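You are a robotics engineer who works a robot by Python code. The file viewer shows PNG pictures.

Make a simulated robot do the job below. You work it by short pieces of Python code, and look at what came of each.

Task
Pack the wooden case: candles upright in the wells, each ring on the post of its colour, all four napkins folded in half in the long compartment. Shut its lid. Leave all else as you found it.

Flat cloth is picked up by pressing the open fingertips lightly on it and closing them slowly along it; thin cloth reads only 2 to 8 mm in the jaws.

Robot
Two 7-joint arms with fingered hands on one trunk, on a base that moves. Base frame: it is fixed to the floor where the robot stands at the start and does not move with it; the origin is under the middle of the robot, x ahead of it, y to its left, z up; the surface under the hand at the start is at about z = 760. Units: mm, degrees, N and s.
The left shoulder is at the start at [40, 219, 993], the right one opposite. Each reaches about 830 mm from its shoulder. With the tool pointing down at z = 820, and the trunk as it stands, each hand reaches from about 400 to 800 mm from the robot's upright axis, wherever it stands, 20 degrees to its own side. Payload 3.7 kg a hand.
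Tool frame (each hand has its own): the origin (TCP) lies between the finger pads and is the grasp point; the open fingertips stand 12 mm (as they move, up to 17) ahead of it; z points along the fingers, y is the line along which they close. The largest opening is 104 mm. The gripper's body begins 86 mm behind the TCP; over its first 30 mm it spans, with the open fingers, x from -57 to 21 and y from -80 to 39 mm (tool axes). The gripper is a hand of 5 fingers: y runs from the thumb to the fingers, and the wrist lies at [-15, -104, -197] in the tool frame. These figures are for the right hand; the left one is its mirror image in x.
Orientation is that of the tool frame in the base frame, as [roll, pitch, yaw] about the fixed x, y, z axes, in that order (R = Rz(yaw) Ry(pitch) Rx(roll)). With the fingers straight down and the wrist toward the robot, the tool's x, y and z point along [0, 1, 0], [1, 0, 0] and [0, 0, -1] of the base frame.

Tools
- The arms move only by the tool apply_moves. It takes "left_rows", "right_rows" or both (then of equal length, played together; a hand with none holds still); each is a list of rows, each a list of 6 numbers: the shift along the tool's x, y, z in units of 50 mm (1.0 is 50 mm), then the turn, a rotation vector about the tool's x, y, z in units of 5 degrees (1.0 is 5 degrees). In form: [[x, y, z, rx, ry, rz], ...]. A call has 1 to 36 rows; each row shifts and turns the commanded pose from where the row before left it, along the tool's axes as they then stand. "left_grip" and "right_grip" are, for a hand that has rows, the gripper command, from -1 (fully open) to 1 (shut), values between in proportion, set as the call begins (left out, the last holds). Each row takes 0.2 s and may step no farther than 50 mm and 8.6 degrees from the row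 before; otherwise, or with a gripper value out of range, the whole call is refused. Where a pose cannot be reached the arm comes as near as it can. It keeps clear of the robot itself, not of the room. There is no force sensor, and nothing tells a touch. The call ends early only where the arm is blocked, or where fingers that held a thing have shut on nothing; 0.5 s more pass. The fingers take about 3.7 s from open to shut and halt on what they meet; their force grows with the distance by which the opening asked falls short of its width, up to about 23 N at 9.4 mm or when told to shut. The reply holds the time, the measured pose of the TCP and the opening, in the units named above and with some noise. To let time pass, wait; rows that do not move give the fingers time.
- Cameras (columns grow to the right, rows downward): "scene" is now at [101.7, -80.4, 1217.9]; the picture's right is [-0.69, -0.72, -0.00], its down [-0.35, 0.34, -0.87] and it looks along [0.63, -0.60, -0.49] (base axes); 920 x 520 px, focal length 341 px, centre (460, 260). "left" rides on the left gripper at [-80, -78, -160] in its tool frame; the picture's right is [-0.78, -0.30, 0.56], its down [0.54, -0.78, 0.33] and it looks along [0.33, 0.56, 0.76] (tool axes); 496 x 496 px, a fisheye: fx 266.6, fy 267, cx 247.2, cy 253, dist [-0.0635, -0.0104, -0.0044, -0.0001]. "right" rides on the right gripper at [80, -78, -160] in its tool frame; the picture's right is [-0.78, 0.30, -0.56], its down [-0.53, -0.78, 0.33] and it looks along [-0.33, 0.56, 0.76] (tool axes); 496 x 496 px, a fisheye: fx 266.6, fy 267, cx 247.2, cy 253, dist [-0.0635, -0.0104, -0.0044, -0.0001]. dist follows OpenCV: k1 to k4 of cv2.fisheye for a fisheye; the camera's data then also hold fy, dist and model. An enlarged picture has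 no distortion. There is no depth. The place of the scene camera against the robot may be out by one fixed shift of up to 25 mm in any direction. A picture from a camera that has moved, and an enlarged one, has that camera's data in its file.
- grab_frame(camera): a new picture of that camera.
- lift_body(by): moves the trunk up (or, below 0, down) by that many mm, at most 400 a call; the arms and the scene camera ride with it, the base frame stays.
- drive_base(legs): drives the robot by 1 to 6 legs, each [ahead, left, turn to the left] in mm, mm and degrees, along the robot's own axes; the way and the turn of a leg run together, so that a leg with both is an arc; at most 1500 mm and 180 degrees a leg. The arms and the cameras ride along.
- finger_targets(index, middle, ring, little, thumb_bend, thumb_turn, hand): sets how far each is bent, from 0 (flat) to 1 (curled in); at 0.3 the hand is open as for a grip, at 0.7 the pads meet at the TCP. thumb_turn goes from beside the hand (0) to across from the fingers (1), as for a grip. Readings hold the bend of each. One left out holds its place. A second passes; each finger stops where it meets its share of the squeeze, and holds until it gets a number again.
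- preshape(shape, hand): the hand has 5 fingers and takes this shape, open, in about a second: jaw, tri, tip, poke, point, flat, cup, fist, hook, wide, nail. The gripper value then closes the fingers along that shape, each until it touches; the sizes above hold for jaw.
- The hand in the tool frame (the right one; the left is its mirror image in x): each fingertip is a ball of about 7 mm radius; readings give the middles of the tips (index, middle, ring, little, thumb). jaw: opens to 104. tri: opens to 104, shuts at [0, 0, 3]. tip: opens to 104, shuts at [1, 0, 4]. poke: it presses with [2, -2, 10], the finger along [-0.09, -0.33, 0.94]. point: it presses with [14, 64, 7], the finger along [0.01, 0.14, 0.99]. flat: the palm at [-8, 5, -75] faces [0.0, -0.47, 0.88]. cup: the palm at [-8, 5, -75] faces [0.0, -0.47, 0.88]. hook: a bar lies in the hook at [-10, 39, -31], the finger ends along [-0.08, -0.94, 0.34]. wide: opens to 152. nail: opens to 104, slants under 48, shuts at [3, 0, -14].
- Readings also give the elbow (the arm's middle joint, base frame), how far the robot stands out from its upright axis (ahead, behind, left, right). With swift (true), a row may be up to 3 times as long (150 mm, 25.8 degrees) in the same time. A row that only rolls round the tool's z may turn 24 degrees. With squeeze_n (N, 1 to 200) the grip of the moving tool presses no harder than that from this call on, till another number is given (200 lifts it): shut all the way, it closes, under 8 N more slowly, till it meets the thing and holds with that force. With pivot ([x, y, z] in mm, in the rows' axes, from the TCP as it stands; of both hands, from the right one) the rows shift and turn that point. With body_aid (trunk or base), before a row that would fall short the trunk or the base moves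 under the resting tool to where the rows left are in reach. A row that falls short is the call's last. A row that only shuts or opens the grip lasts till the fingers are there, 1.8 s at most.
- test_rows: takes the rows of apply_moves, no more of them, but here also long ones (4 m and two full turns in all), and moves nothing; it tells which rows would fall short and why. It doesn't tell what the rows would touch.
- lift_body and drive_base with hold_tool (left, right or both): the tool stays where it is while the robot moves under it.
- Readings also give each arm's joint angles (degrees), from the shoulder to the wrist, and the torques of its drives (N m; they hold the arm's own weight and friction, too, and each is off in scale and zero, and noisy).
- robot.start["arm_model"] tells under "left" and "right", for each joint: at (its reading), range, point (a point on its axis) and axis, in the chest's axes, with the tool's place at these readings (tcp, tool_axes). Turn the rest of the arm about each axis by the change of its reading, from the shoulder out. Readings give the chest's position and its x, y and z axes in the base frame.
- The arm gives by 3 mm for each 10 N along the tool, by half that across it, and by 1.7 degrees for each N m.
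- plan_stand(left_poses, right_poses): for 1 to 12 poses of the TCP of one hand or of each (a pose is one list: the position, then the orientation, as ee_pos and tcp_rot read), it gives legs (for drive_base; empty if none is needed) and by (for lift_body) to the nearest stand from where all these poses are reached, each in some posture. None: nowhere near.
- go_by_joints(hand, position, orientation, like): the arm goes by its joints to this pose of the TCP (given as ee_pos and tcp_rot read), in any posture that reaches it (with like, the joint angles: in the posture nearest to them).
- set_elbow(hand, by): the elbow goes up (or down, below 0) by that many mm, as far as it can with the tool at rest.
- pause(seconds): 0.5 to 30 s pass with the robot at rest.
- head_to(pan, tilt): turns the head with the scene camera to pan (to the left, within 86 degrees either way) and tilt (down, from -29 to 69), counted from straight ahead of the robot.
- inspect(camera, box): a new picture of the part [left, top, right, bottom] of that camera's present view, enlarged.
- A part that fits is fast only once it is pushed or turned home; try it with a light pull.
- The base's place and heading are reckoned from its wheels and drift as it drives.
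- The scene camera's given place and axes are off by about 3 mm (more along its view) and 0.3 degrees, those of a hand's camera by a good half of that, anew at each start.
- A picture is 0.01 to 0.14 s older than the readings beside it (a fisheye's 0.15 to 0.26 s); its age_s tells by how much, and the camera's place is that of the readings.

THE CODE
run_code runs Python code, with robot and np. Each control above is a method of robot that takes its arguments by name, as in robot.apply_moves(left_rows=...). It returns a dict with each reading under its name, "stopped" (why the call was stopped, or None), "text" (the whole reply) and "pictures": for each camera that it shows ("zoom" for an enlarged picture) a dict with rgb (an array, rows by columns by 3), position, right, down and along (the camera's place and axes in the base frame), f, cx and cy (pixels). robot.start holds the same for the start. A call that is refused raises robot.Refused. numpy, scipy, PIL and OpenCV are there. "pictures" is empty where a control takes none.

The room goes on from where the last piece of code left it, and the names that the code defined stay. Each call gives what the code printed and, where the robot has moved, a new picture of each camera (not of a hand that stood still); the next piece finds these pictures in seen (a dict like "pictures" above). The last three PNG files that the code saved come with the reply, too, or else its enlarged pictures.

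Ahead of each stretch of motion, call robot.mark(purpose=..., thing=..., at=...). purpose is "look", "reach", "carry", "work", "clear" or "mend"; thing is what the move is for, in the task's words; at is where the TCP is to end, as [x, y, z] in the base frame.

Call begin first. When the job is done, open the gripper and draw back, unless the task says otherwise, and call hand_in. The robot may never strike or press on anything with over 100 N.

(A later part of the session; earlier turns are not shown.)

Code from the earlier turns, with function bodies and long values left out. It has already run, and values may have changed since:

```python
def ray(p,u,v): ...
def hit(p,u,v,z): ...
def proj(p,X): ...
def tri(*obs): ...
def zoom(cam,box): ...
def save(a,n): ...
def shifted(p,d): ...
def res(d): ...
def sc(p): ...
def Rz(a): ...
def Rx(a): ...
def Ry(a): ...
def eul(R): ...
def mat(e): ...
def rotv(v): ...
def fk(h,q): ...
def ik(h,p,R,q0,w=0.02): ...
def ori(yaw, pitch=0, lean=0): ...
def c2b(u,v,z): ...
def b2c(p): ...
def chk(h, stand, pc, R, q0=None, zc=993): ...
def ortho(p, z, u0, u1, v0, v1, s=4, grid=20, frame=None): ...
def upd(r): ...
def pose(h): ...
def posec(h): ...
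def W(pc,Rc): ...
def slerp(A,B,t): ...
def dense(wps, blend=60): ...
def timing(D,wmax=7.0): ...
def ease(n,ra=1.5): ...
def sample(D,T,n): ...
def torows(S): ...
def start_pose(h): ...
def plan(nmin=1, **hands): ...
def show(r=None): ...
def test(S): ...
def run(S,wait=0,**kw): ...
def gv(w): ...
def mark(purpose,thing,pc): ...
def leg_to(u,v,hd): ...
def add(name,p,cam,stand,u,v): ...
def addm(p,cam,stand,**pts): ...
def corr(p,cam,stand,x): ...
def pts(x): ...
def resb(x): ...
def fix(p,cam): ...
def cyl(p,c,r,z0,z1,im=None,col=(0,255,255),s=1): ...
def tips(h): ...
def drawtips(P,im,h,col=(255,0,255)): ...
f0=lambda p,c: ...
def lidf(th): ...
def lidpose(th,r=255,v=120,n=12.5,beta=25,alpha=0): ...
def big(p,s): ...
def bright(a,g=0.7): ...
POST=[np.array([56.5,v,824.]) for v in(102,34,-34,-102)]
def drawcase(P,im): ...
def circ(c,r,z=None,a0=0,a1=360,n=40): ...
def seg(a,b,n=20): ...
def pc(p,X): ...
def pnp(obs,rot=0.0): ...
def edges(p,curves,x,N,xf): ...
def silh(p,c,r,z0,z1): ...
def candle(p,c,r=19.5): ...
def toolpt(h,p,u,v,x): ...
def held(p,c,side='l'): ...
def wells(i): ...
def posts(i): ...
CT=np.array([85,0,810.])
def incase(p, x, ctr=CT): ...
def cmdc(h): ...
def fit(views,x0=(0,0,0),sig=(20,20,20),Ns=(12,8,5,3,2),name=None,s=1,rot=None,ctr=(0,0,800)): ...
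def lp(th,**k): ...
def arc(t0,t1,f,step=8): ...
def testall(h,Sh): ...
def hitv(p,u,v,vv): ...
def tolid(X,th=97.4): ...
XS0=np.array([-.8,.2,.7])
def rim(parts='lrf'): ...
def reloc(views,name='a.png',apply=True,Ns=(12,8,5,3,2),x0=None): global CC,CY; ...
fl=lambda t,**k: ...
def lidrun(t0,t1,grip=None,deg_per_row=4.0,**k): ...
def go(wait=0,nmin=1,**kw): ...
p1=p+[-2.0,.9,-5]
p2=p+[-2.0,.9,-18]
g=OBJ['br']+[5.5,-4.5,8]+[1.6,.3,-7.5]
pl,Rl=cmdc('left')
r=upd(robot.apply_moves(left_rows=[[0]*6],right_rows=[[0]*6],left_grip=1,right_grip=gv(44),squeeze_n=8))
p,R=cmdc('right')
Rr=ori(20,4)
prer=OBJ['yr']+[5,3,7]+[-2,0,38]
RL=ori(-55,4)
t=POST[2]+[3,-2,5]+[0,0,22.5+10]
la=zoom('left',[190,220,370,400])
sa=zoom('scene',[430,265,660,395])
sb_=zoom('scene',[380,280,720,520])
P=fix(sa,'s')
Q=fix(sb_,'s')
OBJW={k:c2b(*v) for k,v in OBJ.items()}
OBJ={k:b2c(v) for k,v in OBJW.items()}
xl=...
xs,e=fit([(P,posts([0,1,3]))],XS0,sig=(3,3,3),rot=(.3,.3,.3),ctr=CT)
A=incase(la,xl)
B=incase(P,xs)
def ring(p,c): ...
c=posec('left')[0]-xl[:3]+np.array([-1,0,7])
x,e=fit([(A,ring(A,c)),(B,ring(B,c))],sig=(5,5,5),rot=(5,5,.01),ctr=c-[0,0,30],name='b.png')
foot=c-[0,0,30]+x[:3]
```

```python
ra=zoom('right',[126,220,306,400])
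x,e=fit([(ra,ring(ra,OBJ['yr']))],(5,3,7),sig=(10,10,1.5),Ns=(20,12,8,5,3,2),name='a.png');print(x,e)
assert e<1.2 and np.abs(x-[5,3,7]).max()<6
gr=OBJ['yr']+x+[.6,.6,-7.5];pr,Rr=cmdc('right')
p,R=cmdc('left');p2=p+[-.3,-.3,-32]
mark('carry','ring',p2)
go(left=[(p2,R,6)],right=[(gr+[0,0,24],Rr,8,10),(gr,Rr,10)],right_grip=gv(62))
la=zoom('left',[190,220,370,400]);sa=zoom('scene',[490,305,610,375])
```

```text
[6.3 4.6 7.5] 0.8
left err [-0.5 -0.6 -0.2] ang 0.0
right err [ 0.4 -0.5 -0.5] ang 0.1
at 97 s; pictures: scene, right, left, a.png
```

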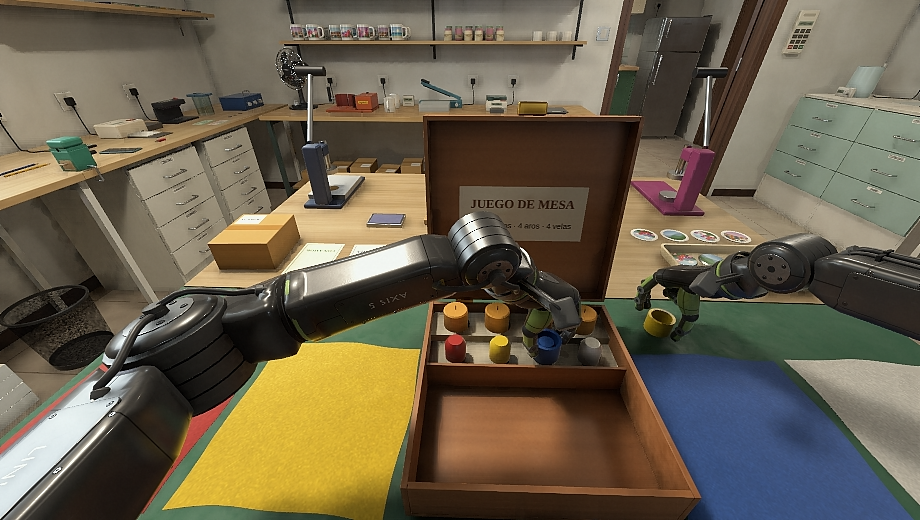

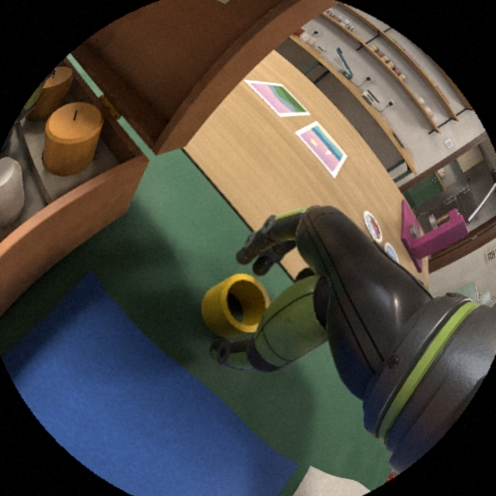

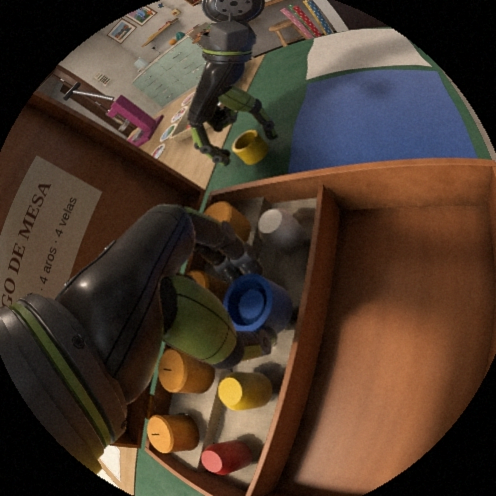

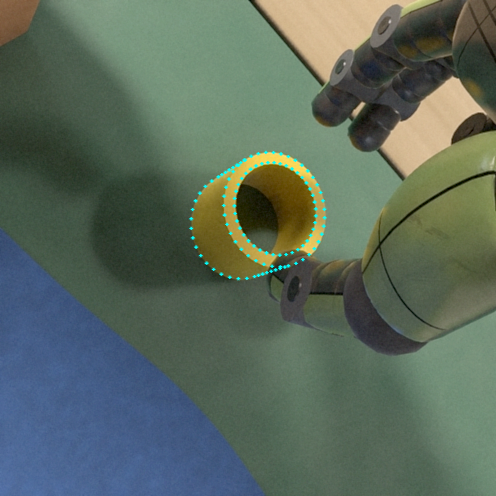

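```python
mark('reach','ring',gr)
r=upd(robot.apply_moves(left_rows=[[0]*6],right_rows=[[0]*6],left_grip=gv(48),right_grip=1,squeeze_n=8));print(r['right_width'],r['right_fingertips'],r['left_width'])
assert 32<r['right_width']<45
p,R=cmdc('left');Rl=ori(-25,4);prel=OBJ['wr']+[6.5,-4,8]+[-2,0,38]
RR=ori(55,4);t=POST[1]+[6.5,2,4.5]+[0,0,23.5+9]
mark('carry','ring',t)
go(left=[(p+[0,0,52],R,18,25),((70,200,890),ori(-40,4),48,80),(prel+[-8,-25,35],Rl,45,35),(prel,Rl,18)],
   right=[(gr+[-5,0,45],Rr,18,25),((100,-235,882),Rr,25,30),((62,-120,888),ori(40,4),35,50),(t+[0,-15,20],RR,35,20),(t,RR,12)]);show()
ra=zoom('right',[126,220,306,400]);sa=zoom('scene',[430,265,660,395]);la=zoom('left',[190,220,370,400])
```

```text
36.3 [[10.1, 23.3, 4.3], [-8.2, 25.1, 4.2], [-24.6, -6.4, -59.9], [-36.0, -7.8, -66.1], [0.3, -28.2, 2.5]] 48.4
NOT RUN left hand would fall short: row 13, 14, 15, 16 (row 13: joint 7 at its end (1 is at the shoulder); short by 35.0 mm and 2.0 degrees; another posture of the arm reaches the last pose; with body_aid the robot looks for a place from which the rows are in reach)
left fingertips at the last pose, as now bent (base frame): [[785.0, -86.0, 832.0], [795.0, -71.0, 832.0], [767.0, -35.0, 890.0], [772.0, -25.0, 895.0], [736.0, -44.0, 829.0]]
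right fingertips at the last pose, as now bent (base frame): [[62
Traceback (most recent call last):
  File "code64", line 7, in <module>
    go(left=[(p+[0,0,52],R,18,25),((70,200,890),ori(-40,4),48,80),(prel+[-8,-25,35],Rl,45,35),(prel,Rl,18)],
    ~~^^^^^^^^^^^^^^^^^^^^^^^^^^^^^^^^^^^^^^^^^^^^^^^^^^^^^^^^^^^^^^^^^^^^^^^^^^^^^^^^^^^^^^^^^^^^^^^^^^^^^^
  File "code54", line 4, in go
    if 'short' in t: print('NOT RUN',t[:500]);raise RuntimeError('short')
                                              ^^^^^^^^^^^^^^^^^^^^^^^^^^^
RuntimeError: short
at 99 s; pictures: scene, right, left
```

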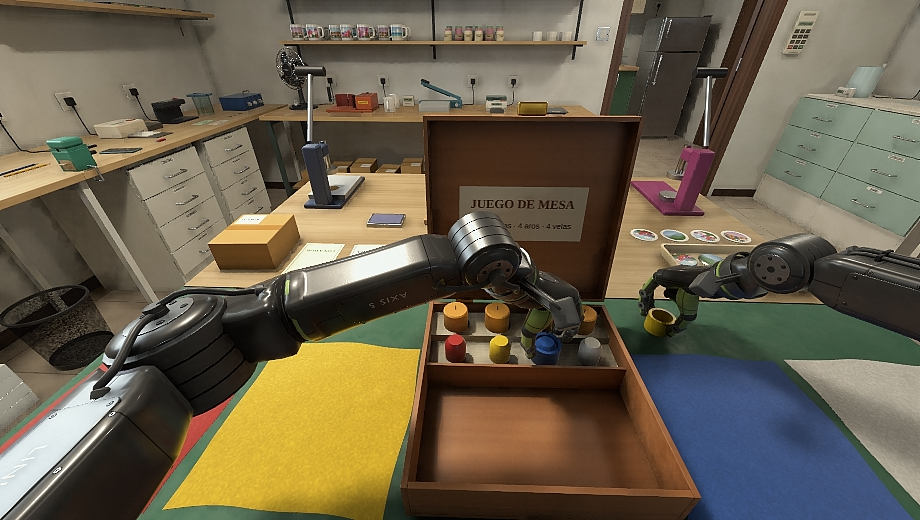

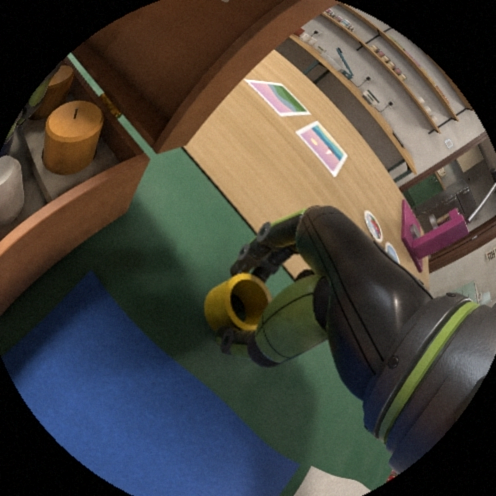

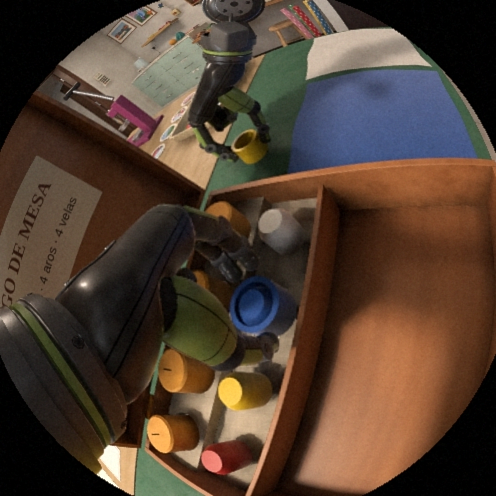

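```python
mark('reach','ring',prel)
r=upd(robot.set_elbow(hand='left',by=85));show()
p,R=cmdc('left')
mark('carry','ring',t)
go(left=[(p+[0,0,52],R,18,25),((70,200,890),ori(-40,4),48,80),(prel+[-8,-25,35],Rl,45,35),(prel,Rl,18)],
   right=[(gr+[-5,0,45],Rr,18,25),((100,-235,882),Rr,25,30),((62,-120,888),ori(40,4),35,50),(t+[0,-15,20],RR,35,20),(t,RR,12)]);show()
ra=zoom('right',[126,220,306,400]);sa=zoom('scene',[430,265,660,395]);la=zoom('left',[190,220,370,400])
```

```text
left [ 58.8 -37.4 828.9] z [0.04, -0.06, -1.0] w 48.4 q [100.0, 9.0, -98.0, 85.0, -96.0, 46.0, -155.0] el [ -99.  345. 1046.]
right [ 164.2 -257.9  787.2] z [0.06, 0.02, -1.0] w 36.3 q [106.0, 60.0, -116.0, 82.0, 97.0, -38.0, 3.0] el [-220. -393. 1031.]
t 99.7 base [-442.6   85.5] 1.9 chest z 992.0
NOT RUN left hand would fall short: row 13, 14, 15, 16 (row 13: joint 7 at its end (1 is at the shoulder); short by 35.0 mm and 2.0 degrees; another posture of the arm reaches the last pose; with body_aid the robot looks for a place from which the rows are in reach)
left fingertips at the last pose, as now bent (base frame): [[785.0, -86.0, 832.0], [795.0, -71.0, 832.0], [767.0, -35.0, 890.0], [772.0, -25.0, 895.0], [736.0, -44.0, 829.0]]
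right fingertips at the last pose, as now bent (base frame): [[62
Traceback (most recent call last):
  File "code65", line 5, in <module>
    go(left=[(p+[0,0,52],R,18,25),((70,200,890),ori(-40,4),48,80),(prel+[-8,-25,35],Rl,45,35),(prel,Rl,18)],
    ~~^^^^^^^^^^^^^^^^^^^^^^^^^^^^^^^^^^^^^^^^^^^^^^^^^^^^^^^^^^^^^^^^^^^^^^^^^^^^^^^^^^^^^^^^^^^^^^^^^^^^^^
  File "code54", line 4, in go
    if 'short' in t: print('NOT RUN',t[:500]);raise RuntimeError('short')
                                              ^^^^^^^^^^^^^^^^^^^^^^^^^^^
RuntimeError: short
at 100 s; pictures: scene
```

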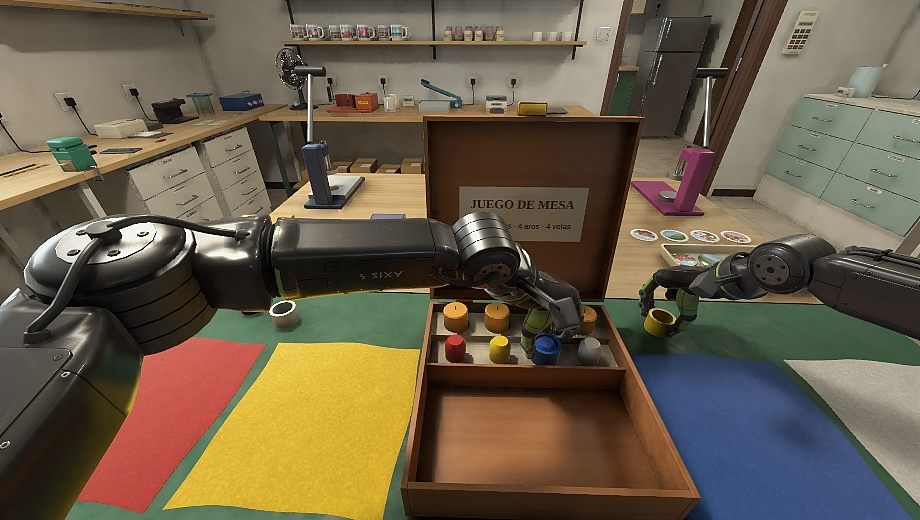

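```python
Rl=ori(5,4)
go(left=[(p+[0,0,52],R,18,25),((62,170,890),ori(-22,4),48,80),(prel+[-8,-25,35],Rl,45,35),(prel,Rl,18)],
   right=[(gr+[-5,0,45],Rr,18,25),((100,-235,882),Rr,25,30),((62,-120,888),ori(40,4),35,50),(t+[0,-15,20],RR,35,20),(t,RR,12)]);show()
ra=zoom('right',[126,220,306,400]);sa=zoom('scene',[430,265,660,395]);la=zoom('left',[190,220,370,400])
```

```text
left err [-0.7 -1.2 -0. ] ang 0.3
right err [ 0.9 -0.8  0.5] ang 0.2
left [165.  419.5 834. ] z [0.07, 0.01, -1.0] w 48.4 q [106.0, 53.0, -108.0, 87.0, -108.0, 54.0, -134.0] el [-217.  555. 1045.]
right [ 63.9  35.2 861.5] z [0.04, 0.05, -1.0] w 35.6 q [112.0, 40.0, -108.0, 103.0, 100.0, -43.0, 8.0] el [-152. -315. 1081.]
t 104.3 base [-442.6   85.5] 1.9 chest z 991.8
at 104 s; pictures: scene, right, left, 245_zoom.png, 246_zoom.png, 247_zoom.png
```

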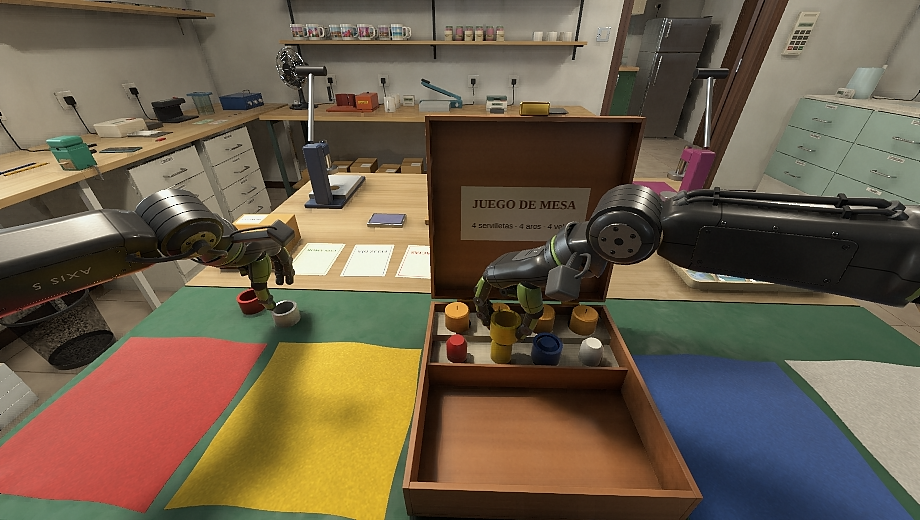

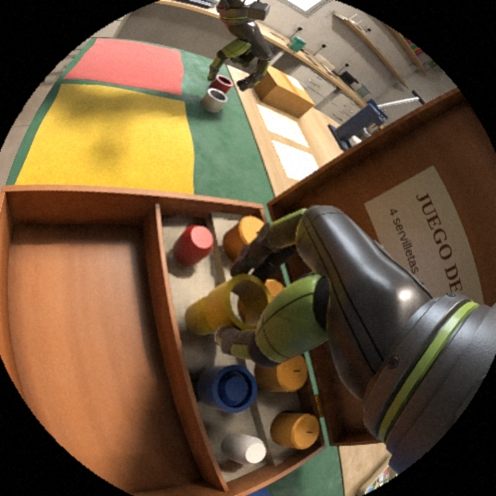

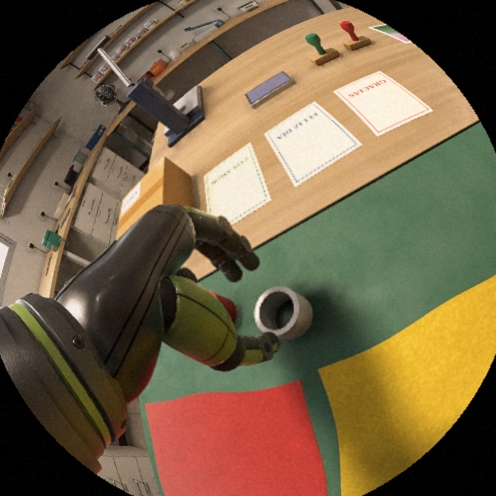

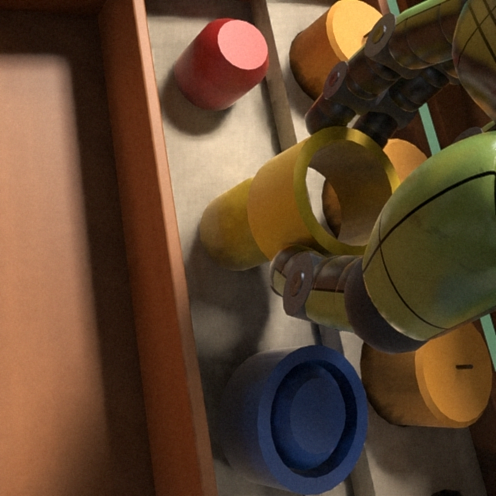

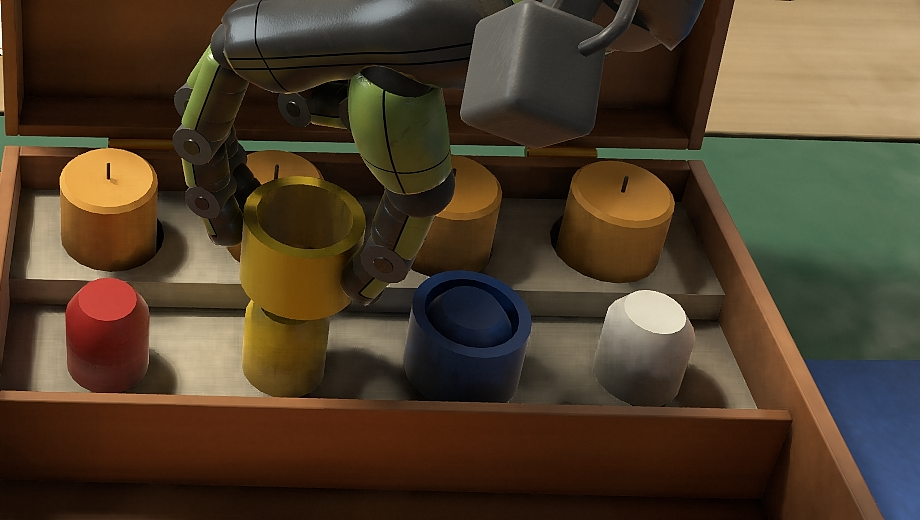

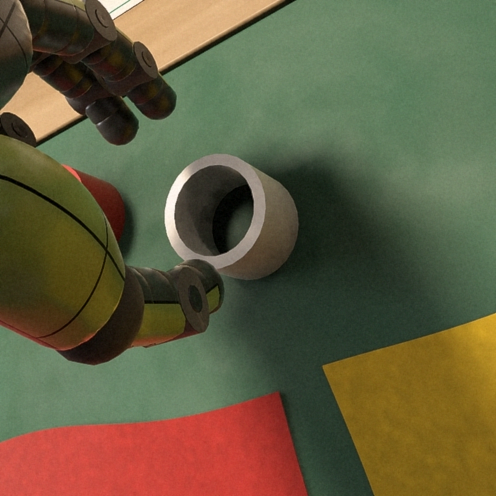

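```python
P=fix(sa,'s')
xs,e=fit([(P,posts([0,3])+rim('lr'))],XS0,sig=(3,3,1),rot=(.2,.2,.5),ctr=CT);print(xs,e)
xl,e=fit([(ra,posts([0,2])+[circ((112,-34,835.5),17.5,None,200,330,10)][:0])],(6.5,2,4.5),sig=(3,3,3),rot=(.3,.3,.4),ctr=CT,name='a.png',Ns=(12,8,5,3,2));print(xl,e)
A=incase(ra,xl);B=incase(P,xs)
c=posec('right')[0]-xl[:3]+np.array([0,0,6])
x,e=fit([(A,ring(A,c)),(B,ring(B,c))],sig=(5,5,5),rot=(5,5,.01),ctr=c-[0,0,30],name='b.png');foot=c-[0,0,30]+x[:3];print(x,e,'foot',foot,'post',POST[1])
c=np.array([56.5,-34,824.]);x,e=fit([(A,ring(A,c)[:2]),(B,ring(B,c)[:2])],sig=(3,3,6),name='c.png');print('blue top',c+x,e)
xw,e=fit([(la,ring(la,OBJ['wr']))],(6.5,-4,8),sig=(10,10,1.5),Ns=(20,12,8,5,3,2));print(xw,e)
```

```text
[-0.7  0.1  0.7  0.  -0.   0. ] 0.14
[ 6.1  2.3  4.  -0.1 -0.   0.2] 0.27
[ 1.7 -1.5  1.3  0.2  0.7 -0. ] 0.65 foot [ 59.5  31.3 834.8] post [ 56.5  34.  824. ]
blue top [ 56.6 -34.5 821.3] 0.75
[ 5.9 -4.6  8.6] 0.59
at 104 s; pictures: a.png, b.png, c.png
```

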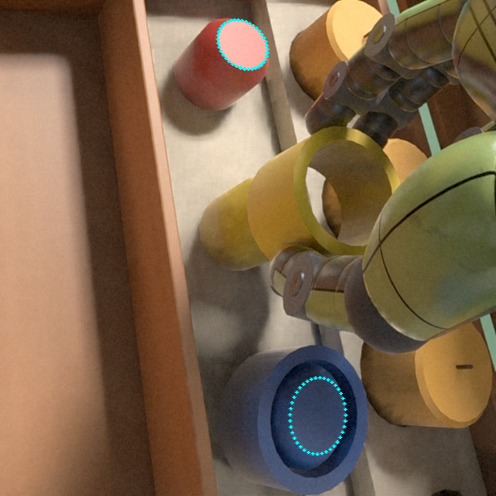

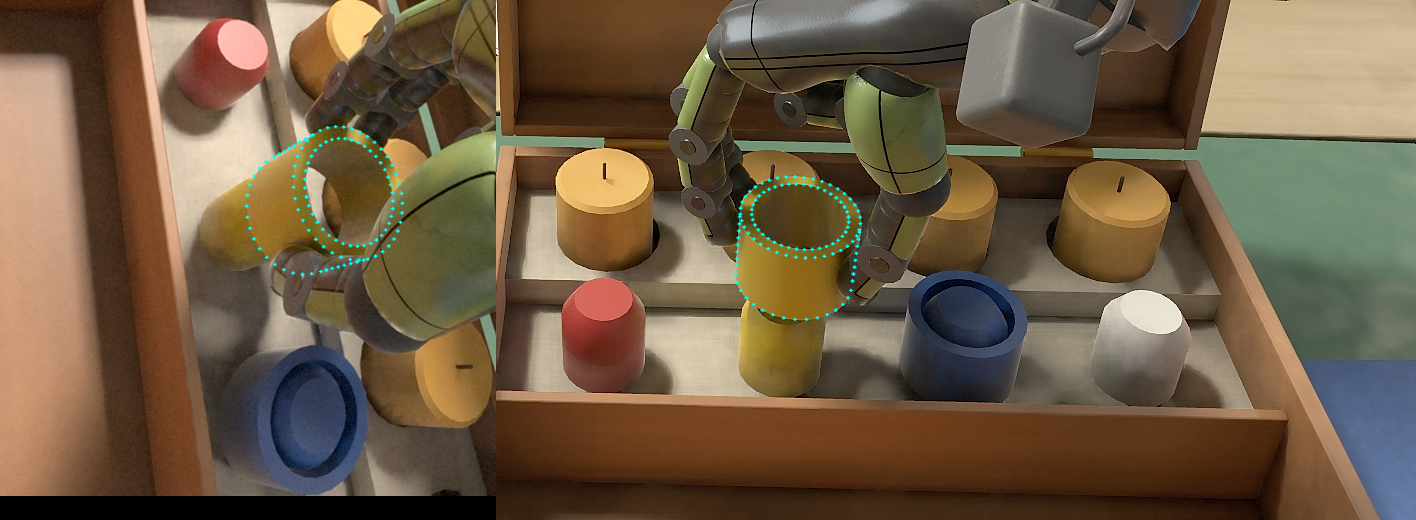

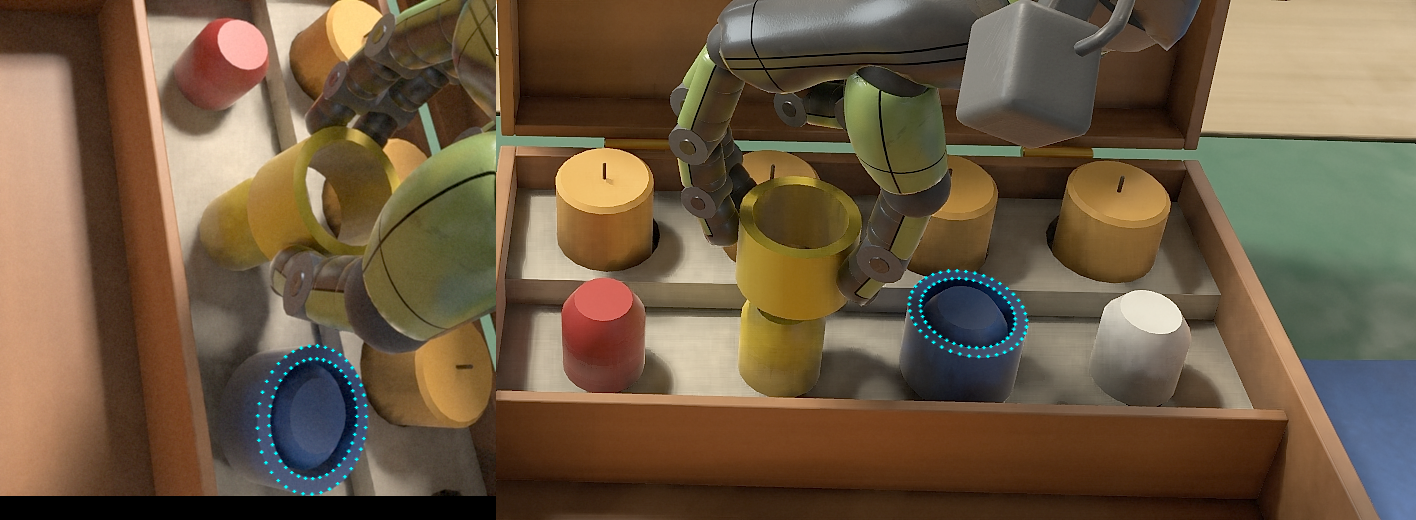

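```python
p,R=cmdc('right');p1=p+[-3,2.7,-7];p2=p+[-3,2.7,-35]
g=OBJ['wr']+xw+[1.8,1.0,-7.5];pl,Rl=cmdc('left')
mark('carry','ring',p2)
go(right=[(p1,R,5,3),(p2,R,6)],left=[(g+[0,0,24],Rl,8,10),(g,Rl,10)],left_grip=gv(62))
ra=zoom('right',[126,220,306,400]);sa=zoom('scene',[445,305,565,375])
```

```text
left err [-1.  -1.2  0.7] ang 0.1
right err [ 1.1 -0.6  1. ] ang 0.2
at 106 s; pictures: scene, right, left, 251_zoom.png, 252_zoom.png
```

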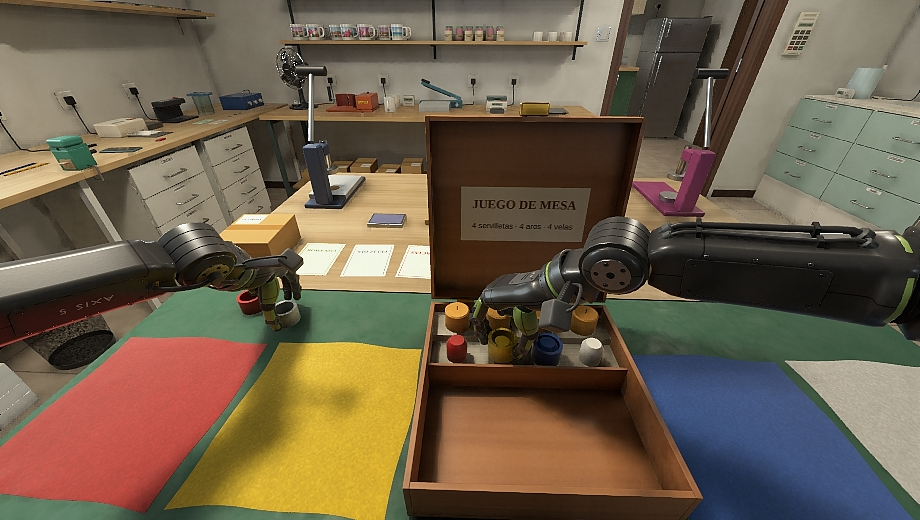

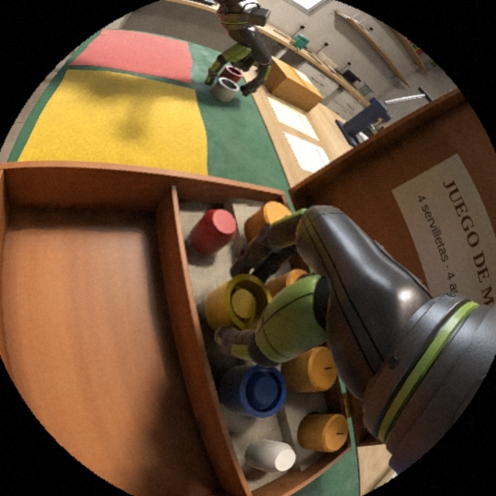

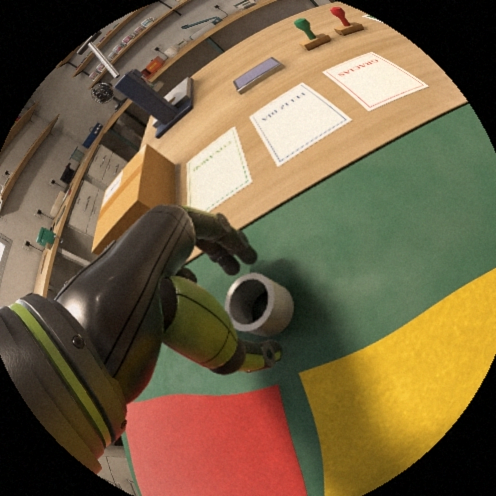

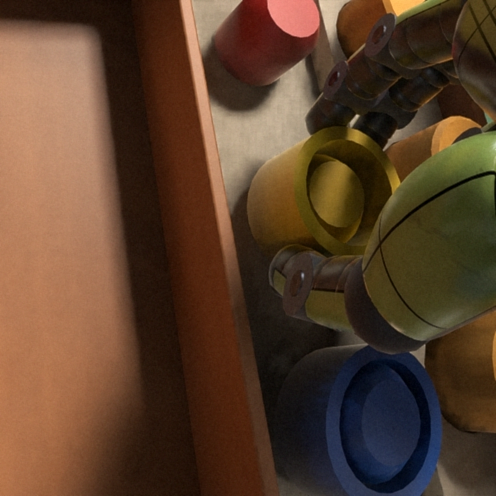

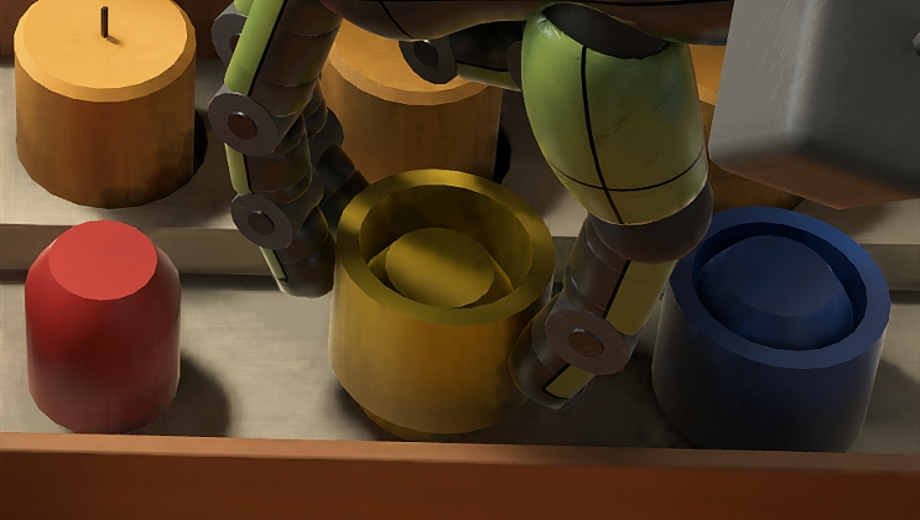

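```python
mark('reach','ring',g)
r=upd(robot.apply_moves(left_rows=[[0]*6],right_rows=[[0]*6],right_grip=gv(48),left_grip=1,squeeze_n=8));print(r['left_width'],r['left_fingertips'],r['right_width'])
assert 32<r['left_width']<45
p,R=cmdc('right');RL=ori(-55,4);t=POST[3]+[3,-2,5.5]+[0,0,23.5+9]
mark('carry','ring',t)
go(right=[(p+[0,0,55],R,20,25),((20,-90,905),ori(40,4),40,60),((-30,-270,910),ori(20,4),40)],
   left=[(g+[-8,0,70],Rl,22,45),((60,170,885),ori(-22,4),45,80),(t+[0,20,22],RL,40,20),(t,RL,12)]);show()
la=zoom('left',[190,220,370,400]);lb=zoom('left',[170,330,330,480]);sa=zoom('scene',[430,265,660,395])
```

```text
35.6 [[-9.2, 22.4, 3.7], [9.1, 23.9, 3.8], [25.4, -6.9, -59.7], [35.4, -7.9, -64.6], [-0.8, -28.9, 2.9]] 47.4
left err [-0.9 -0.5 -0.3] ang 0.1
right err [ 0.6 -0.6 -0.1] ang 0.3
left [  58.6 -104.5  861.7] z [0.04, -0.06, -1.0] w 35.3 q [100.0, -3.0, -93.0, 73.0, -95.0, 52.0, -156.0] el [ -98.  279. 1048.]
right [ -29.4 -270.6  909.9] z [0.07, 0.03, -1.0] w 47.4 q [128.0, 92.0, -105.0, 120.0, 93.0, -71.0, 11.0] el [-379. -449.  992.]
t 113.0 base [-442.6   85.5] 1.9 chest z 991.7
at 113 s; pictures: scene, right, left, 257_zoom.png, 258_zoom.png, 259_zoom.png
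```

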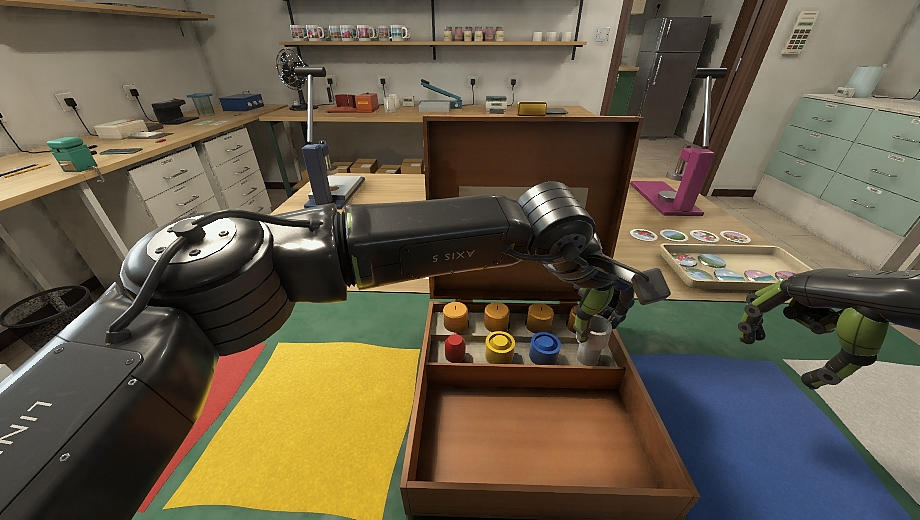

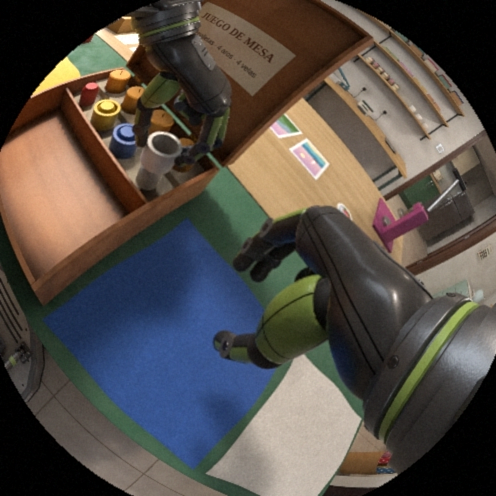

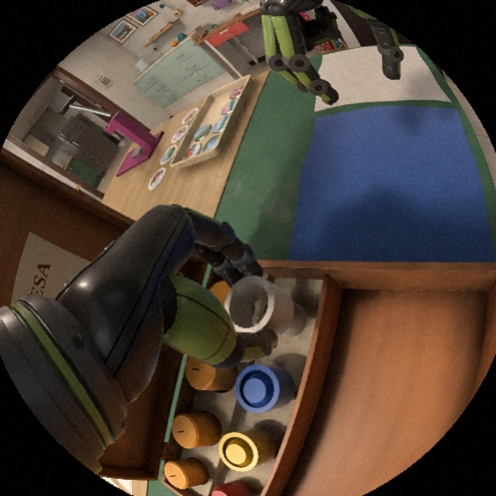

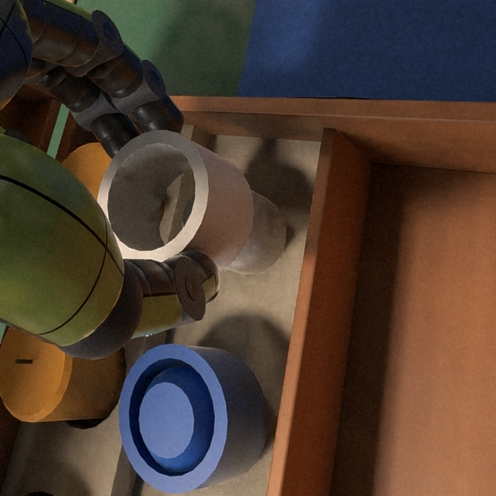

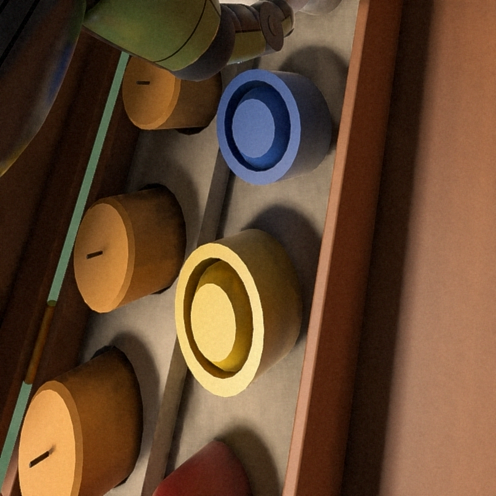

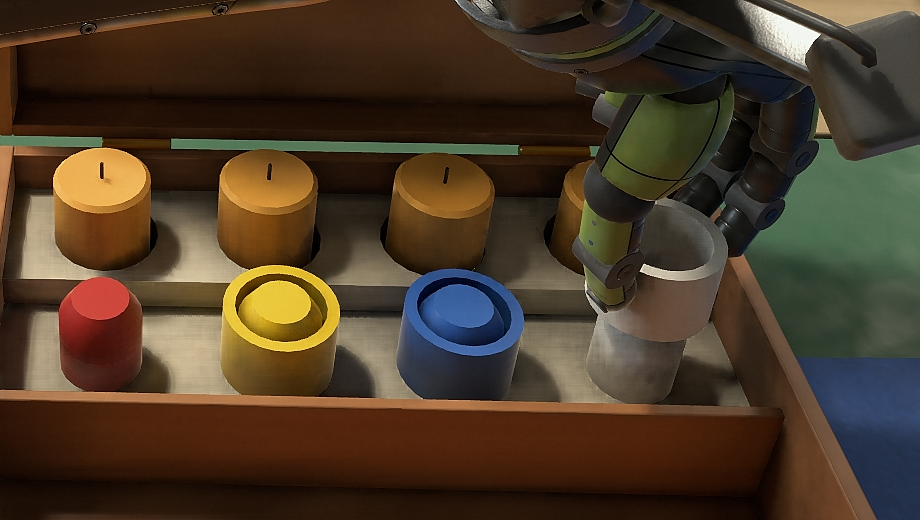

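```python
P=fix(sa,'s')
xs,e=fit([(P,posts([0,1,2])+rim('l'))],XS0,sig=(3,3,1),rot=(.2,.2,.5),ctr=CT,Ns=(6,4,3,2));print(xs,e)
xl,e=fit([(la,posts([2])),(lb,posts([1,2]))],(2.7,-2.7,6),sig=(3,3,3),rot=(.3,.3,.4),ctr=CT,name='a.png',Ns=(6,4,3,2));print(xl,e)
A=incase(la,xl);B=incase(P,xs)
c=posec('left')[0]-xl[:3]+np.array([-1,1,6])
x,e=fit([(A,ring(A,c)),(B,ring(B,c))],sig=(5,5,5),rot=(5,5,.01),ctr=c-[0,0,30],name='b.png');foot=c-[0,0,30]+x[:3];print(x,e,'foot',foot,'post',POST[3])
```

```text
[-0.6  0.3  0.7 -0.  -0.   0.1] 0.17
[ 2.7 -1.2  5.5 -0.  -0.1 -0.2] 0.28
[ 1.9  0.6 -2.4 -1.6  0.4 -0. ] 0.91 foot [  56.9 -101.8  829.8] post [  56.5 -102.   824. ]
at 113 s; pictures: a.png, b.png
```

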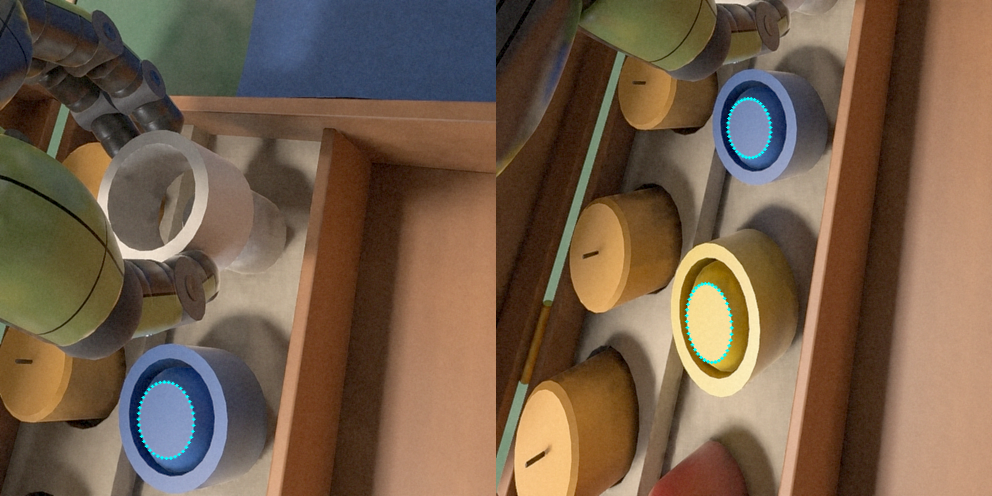

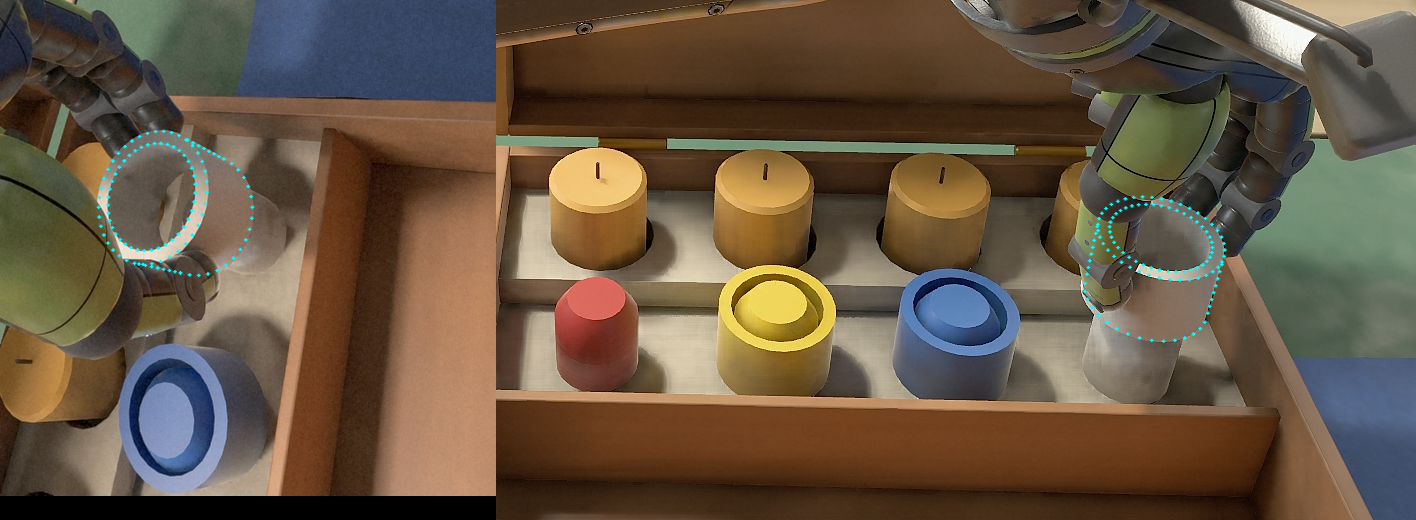

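```python
p,R=cmdc('left');p2=p+[-.5,-.3,-28]
mark('carry','ring',p2)
r=go(left=[(p2,R,6)])
assert abs(posec('left')[0][2]-p2[2])<2 and r['left_width']>33
Rl=ori(10,4);prel=OBJ['rr']+[6.5,-4.6,8.5]+[-2,0,38]
mark('clear','ring',p2+[0,0,50])
upd(robot.apply_moves(left_rows=[[0]*6],left_grip=gv(47)))
mark('reach','ring',prel)
go(left=[(p2+[0,0,52],R,18,25),((62,170,890),ori(-20,4),48,80),(prel+[-8,-25,35],Rl,46,35),(prel,Rl,18)]);show()
sa=zoom('scene',[430,265,660,395]);la=zoom('left',[190,220,370,400])
xw,e=fit([(la,ring(la,OBJ['rr']))],(6.5,-4.6,8.5),sig=(10,10,1.5),Ns=(20,12,8,5,3,2),name='a.png');print(xw,e);save(sa['rgb'],'b.png')
```

```text
left err [-0.8 -0.8 -0.3] ang 0.1
left err [-0.8 -0.7  0.9] ang 0.2
left [199.  502.  834.8] z [0.07, 0.01, -1.0] w 46.8 q [100.0, 52.0, -102.0, 69.0, -102.0, 53.0, -149.0] el [-209.  551. 1027.]
right [ -29.5 -270.1  910.2] z [0.07, 0.03, -1.0] w 47.4 q [128.0, 92.0, -105.0, 120.0, 93.0, -70.0, 11.0] el [-379. -449.  992.]
t 120.8 base [-442.6   85.5] 1.9 chest z 992.1
[ 6.8 -6.5  8.9] 0.54
at 121 s; pictures: scene, left, a.png, b.png
```

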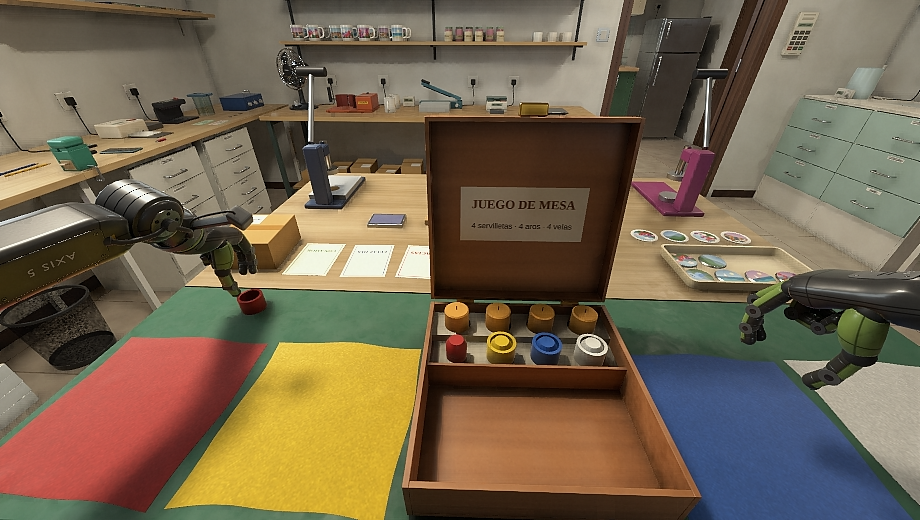

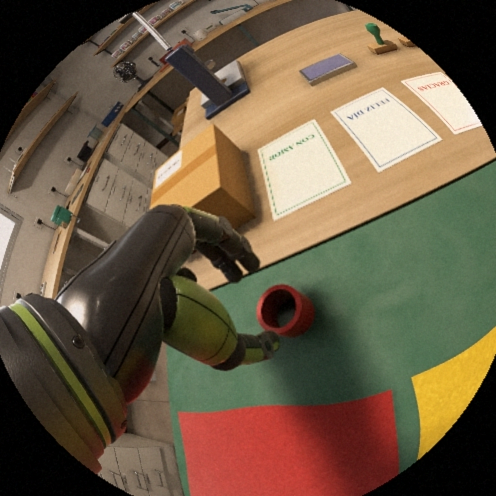

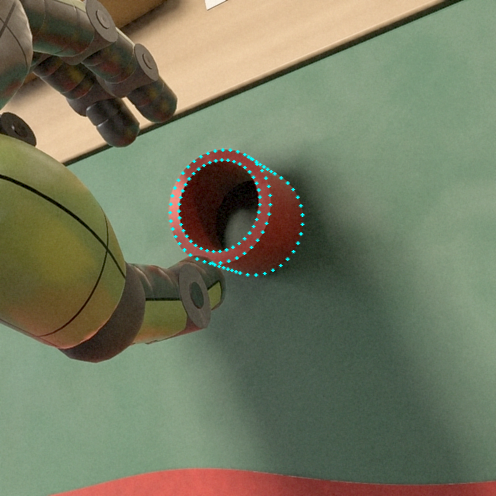

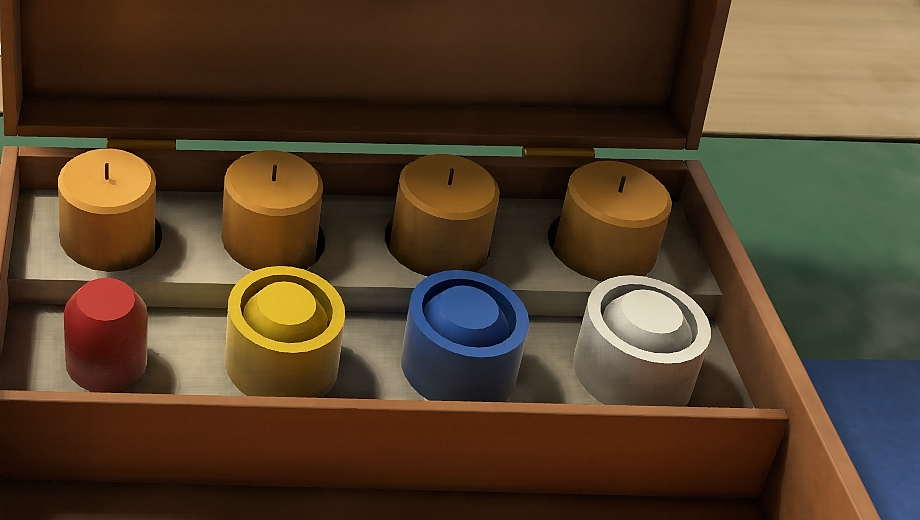

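```python
g=OBJ['rr']+xw+[1.8,1.0,-7.5];pl,Rl=cmdc('left')
mark('reach','ring',g)
go(left=[(g+[0,0,24],Rl,8,10),(g,Rl,10)],left_grip=gv(62))
r=upd(robot.apply_moves(left_rows=[[0]*6],left_grip=1,squeeze_n=8));print(r['left_width'],r['left_fingertips'])
assert 32<r['left_width']<45
RL=ori(-45,4);t=POST[0]+[3.3,-2,5.5]+[0,0,23.5+9]
mark('carry','ring',t)
go(left=[(g+[-8,0,70],Rl,22,45),((80,260,888),ori(-18,4),45,80),(t+[0,20,22],RL,40,20),(t,RL,12)]);show()
la=zoom('left',[190,220,370,400]);lb=zoom('left',[230,150,400,320]);sa=zoom('scene',[400,265,630,395])
```

```text
left err [-0.4 -1.   0.8] ang 0.2
37.2 [[-8.7, 22.7, 4.1], [8.7, 25.4, 4.0], [24.4, -6.8, -59.3], [34.7, -8.1, -65.0], [-0.3, -27.3, 2.8]]
left err [-1.3 -0.1 -0.5] ang 0.3
left [ 58.5  99.9 861.5] z [0.05, -0.05, -1.0] w 36.9 q [104.0, 31.0, -96.0, 102.0, -98.0, 52.0, -149.0] el [-139.  461. 1057.]
right [ -29.5 -270.7  909.9] z [0.07, 0.03, -1.0] w 47.4 q [128.0, 92.0, -105.0, 120.0, 93.0, -70.0, 11.0] el [-379. -449.  992.]
t 128.8 base [-442.6   85.5] 1.9 chest z 992.0
at 129 s; pictures: scene, left, 274_zoom.png, 275_zoom.png, 276_zoom.png
```

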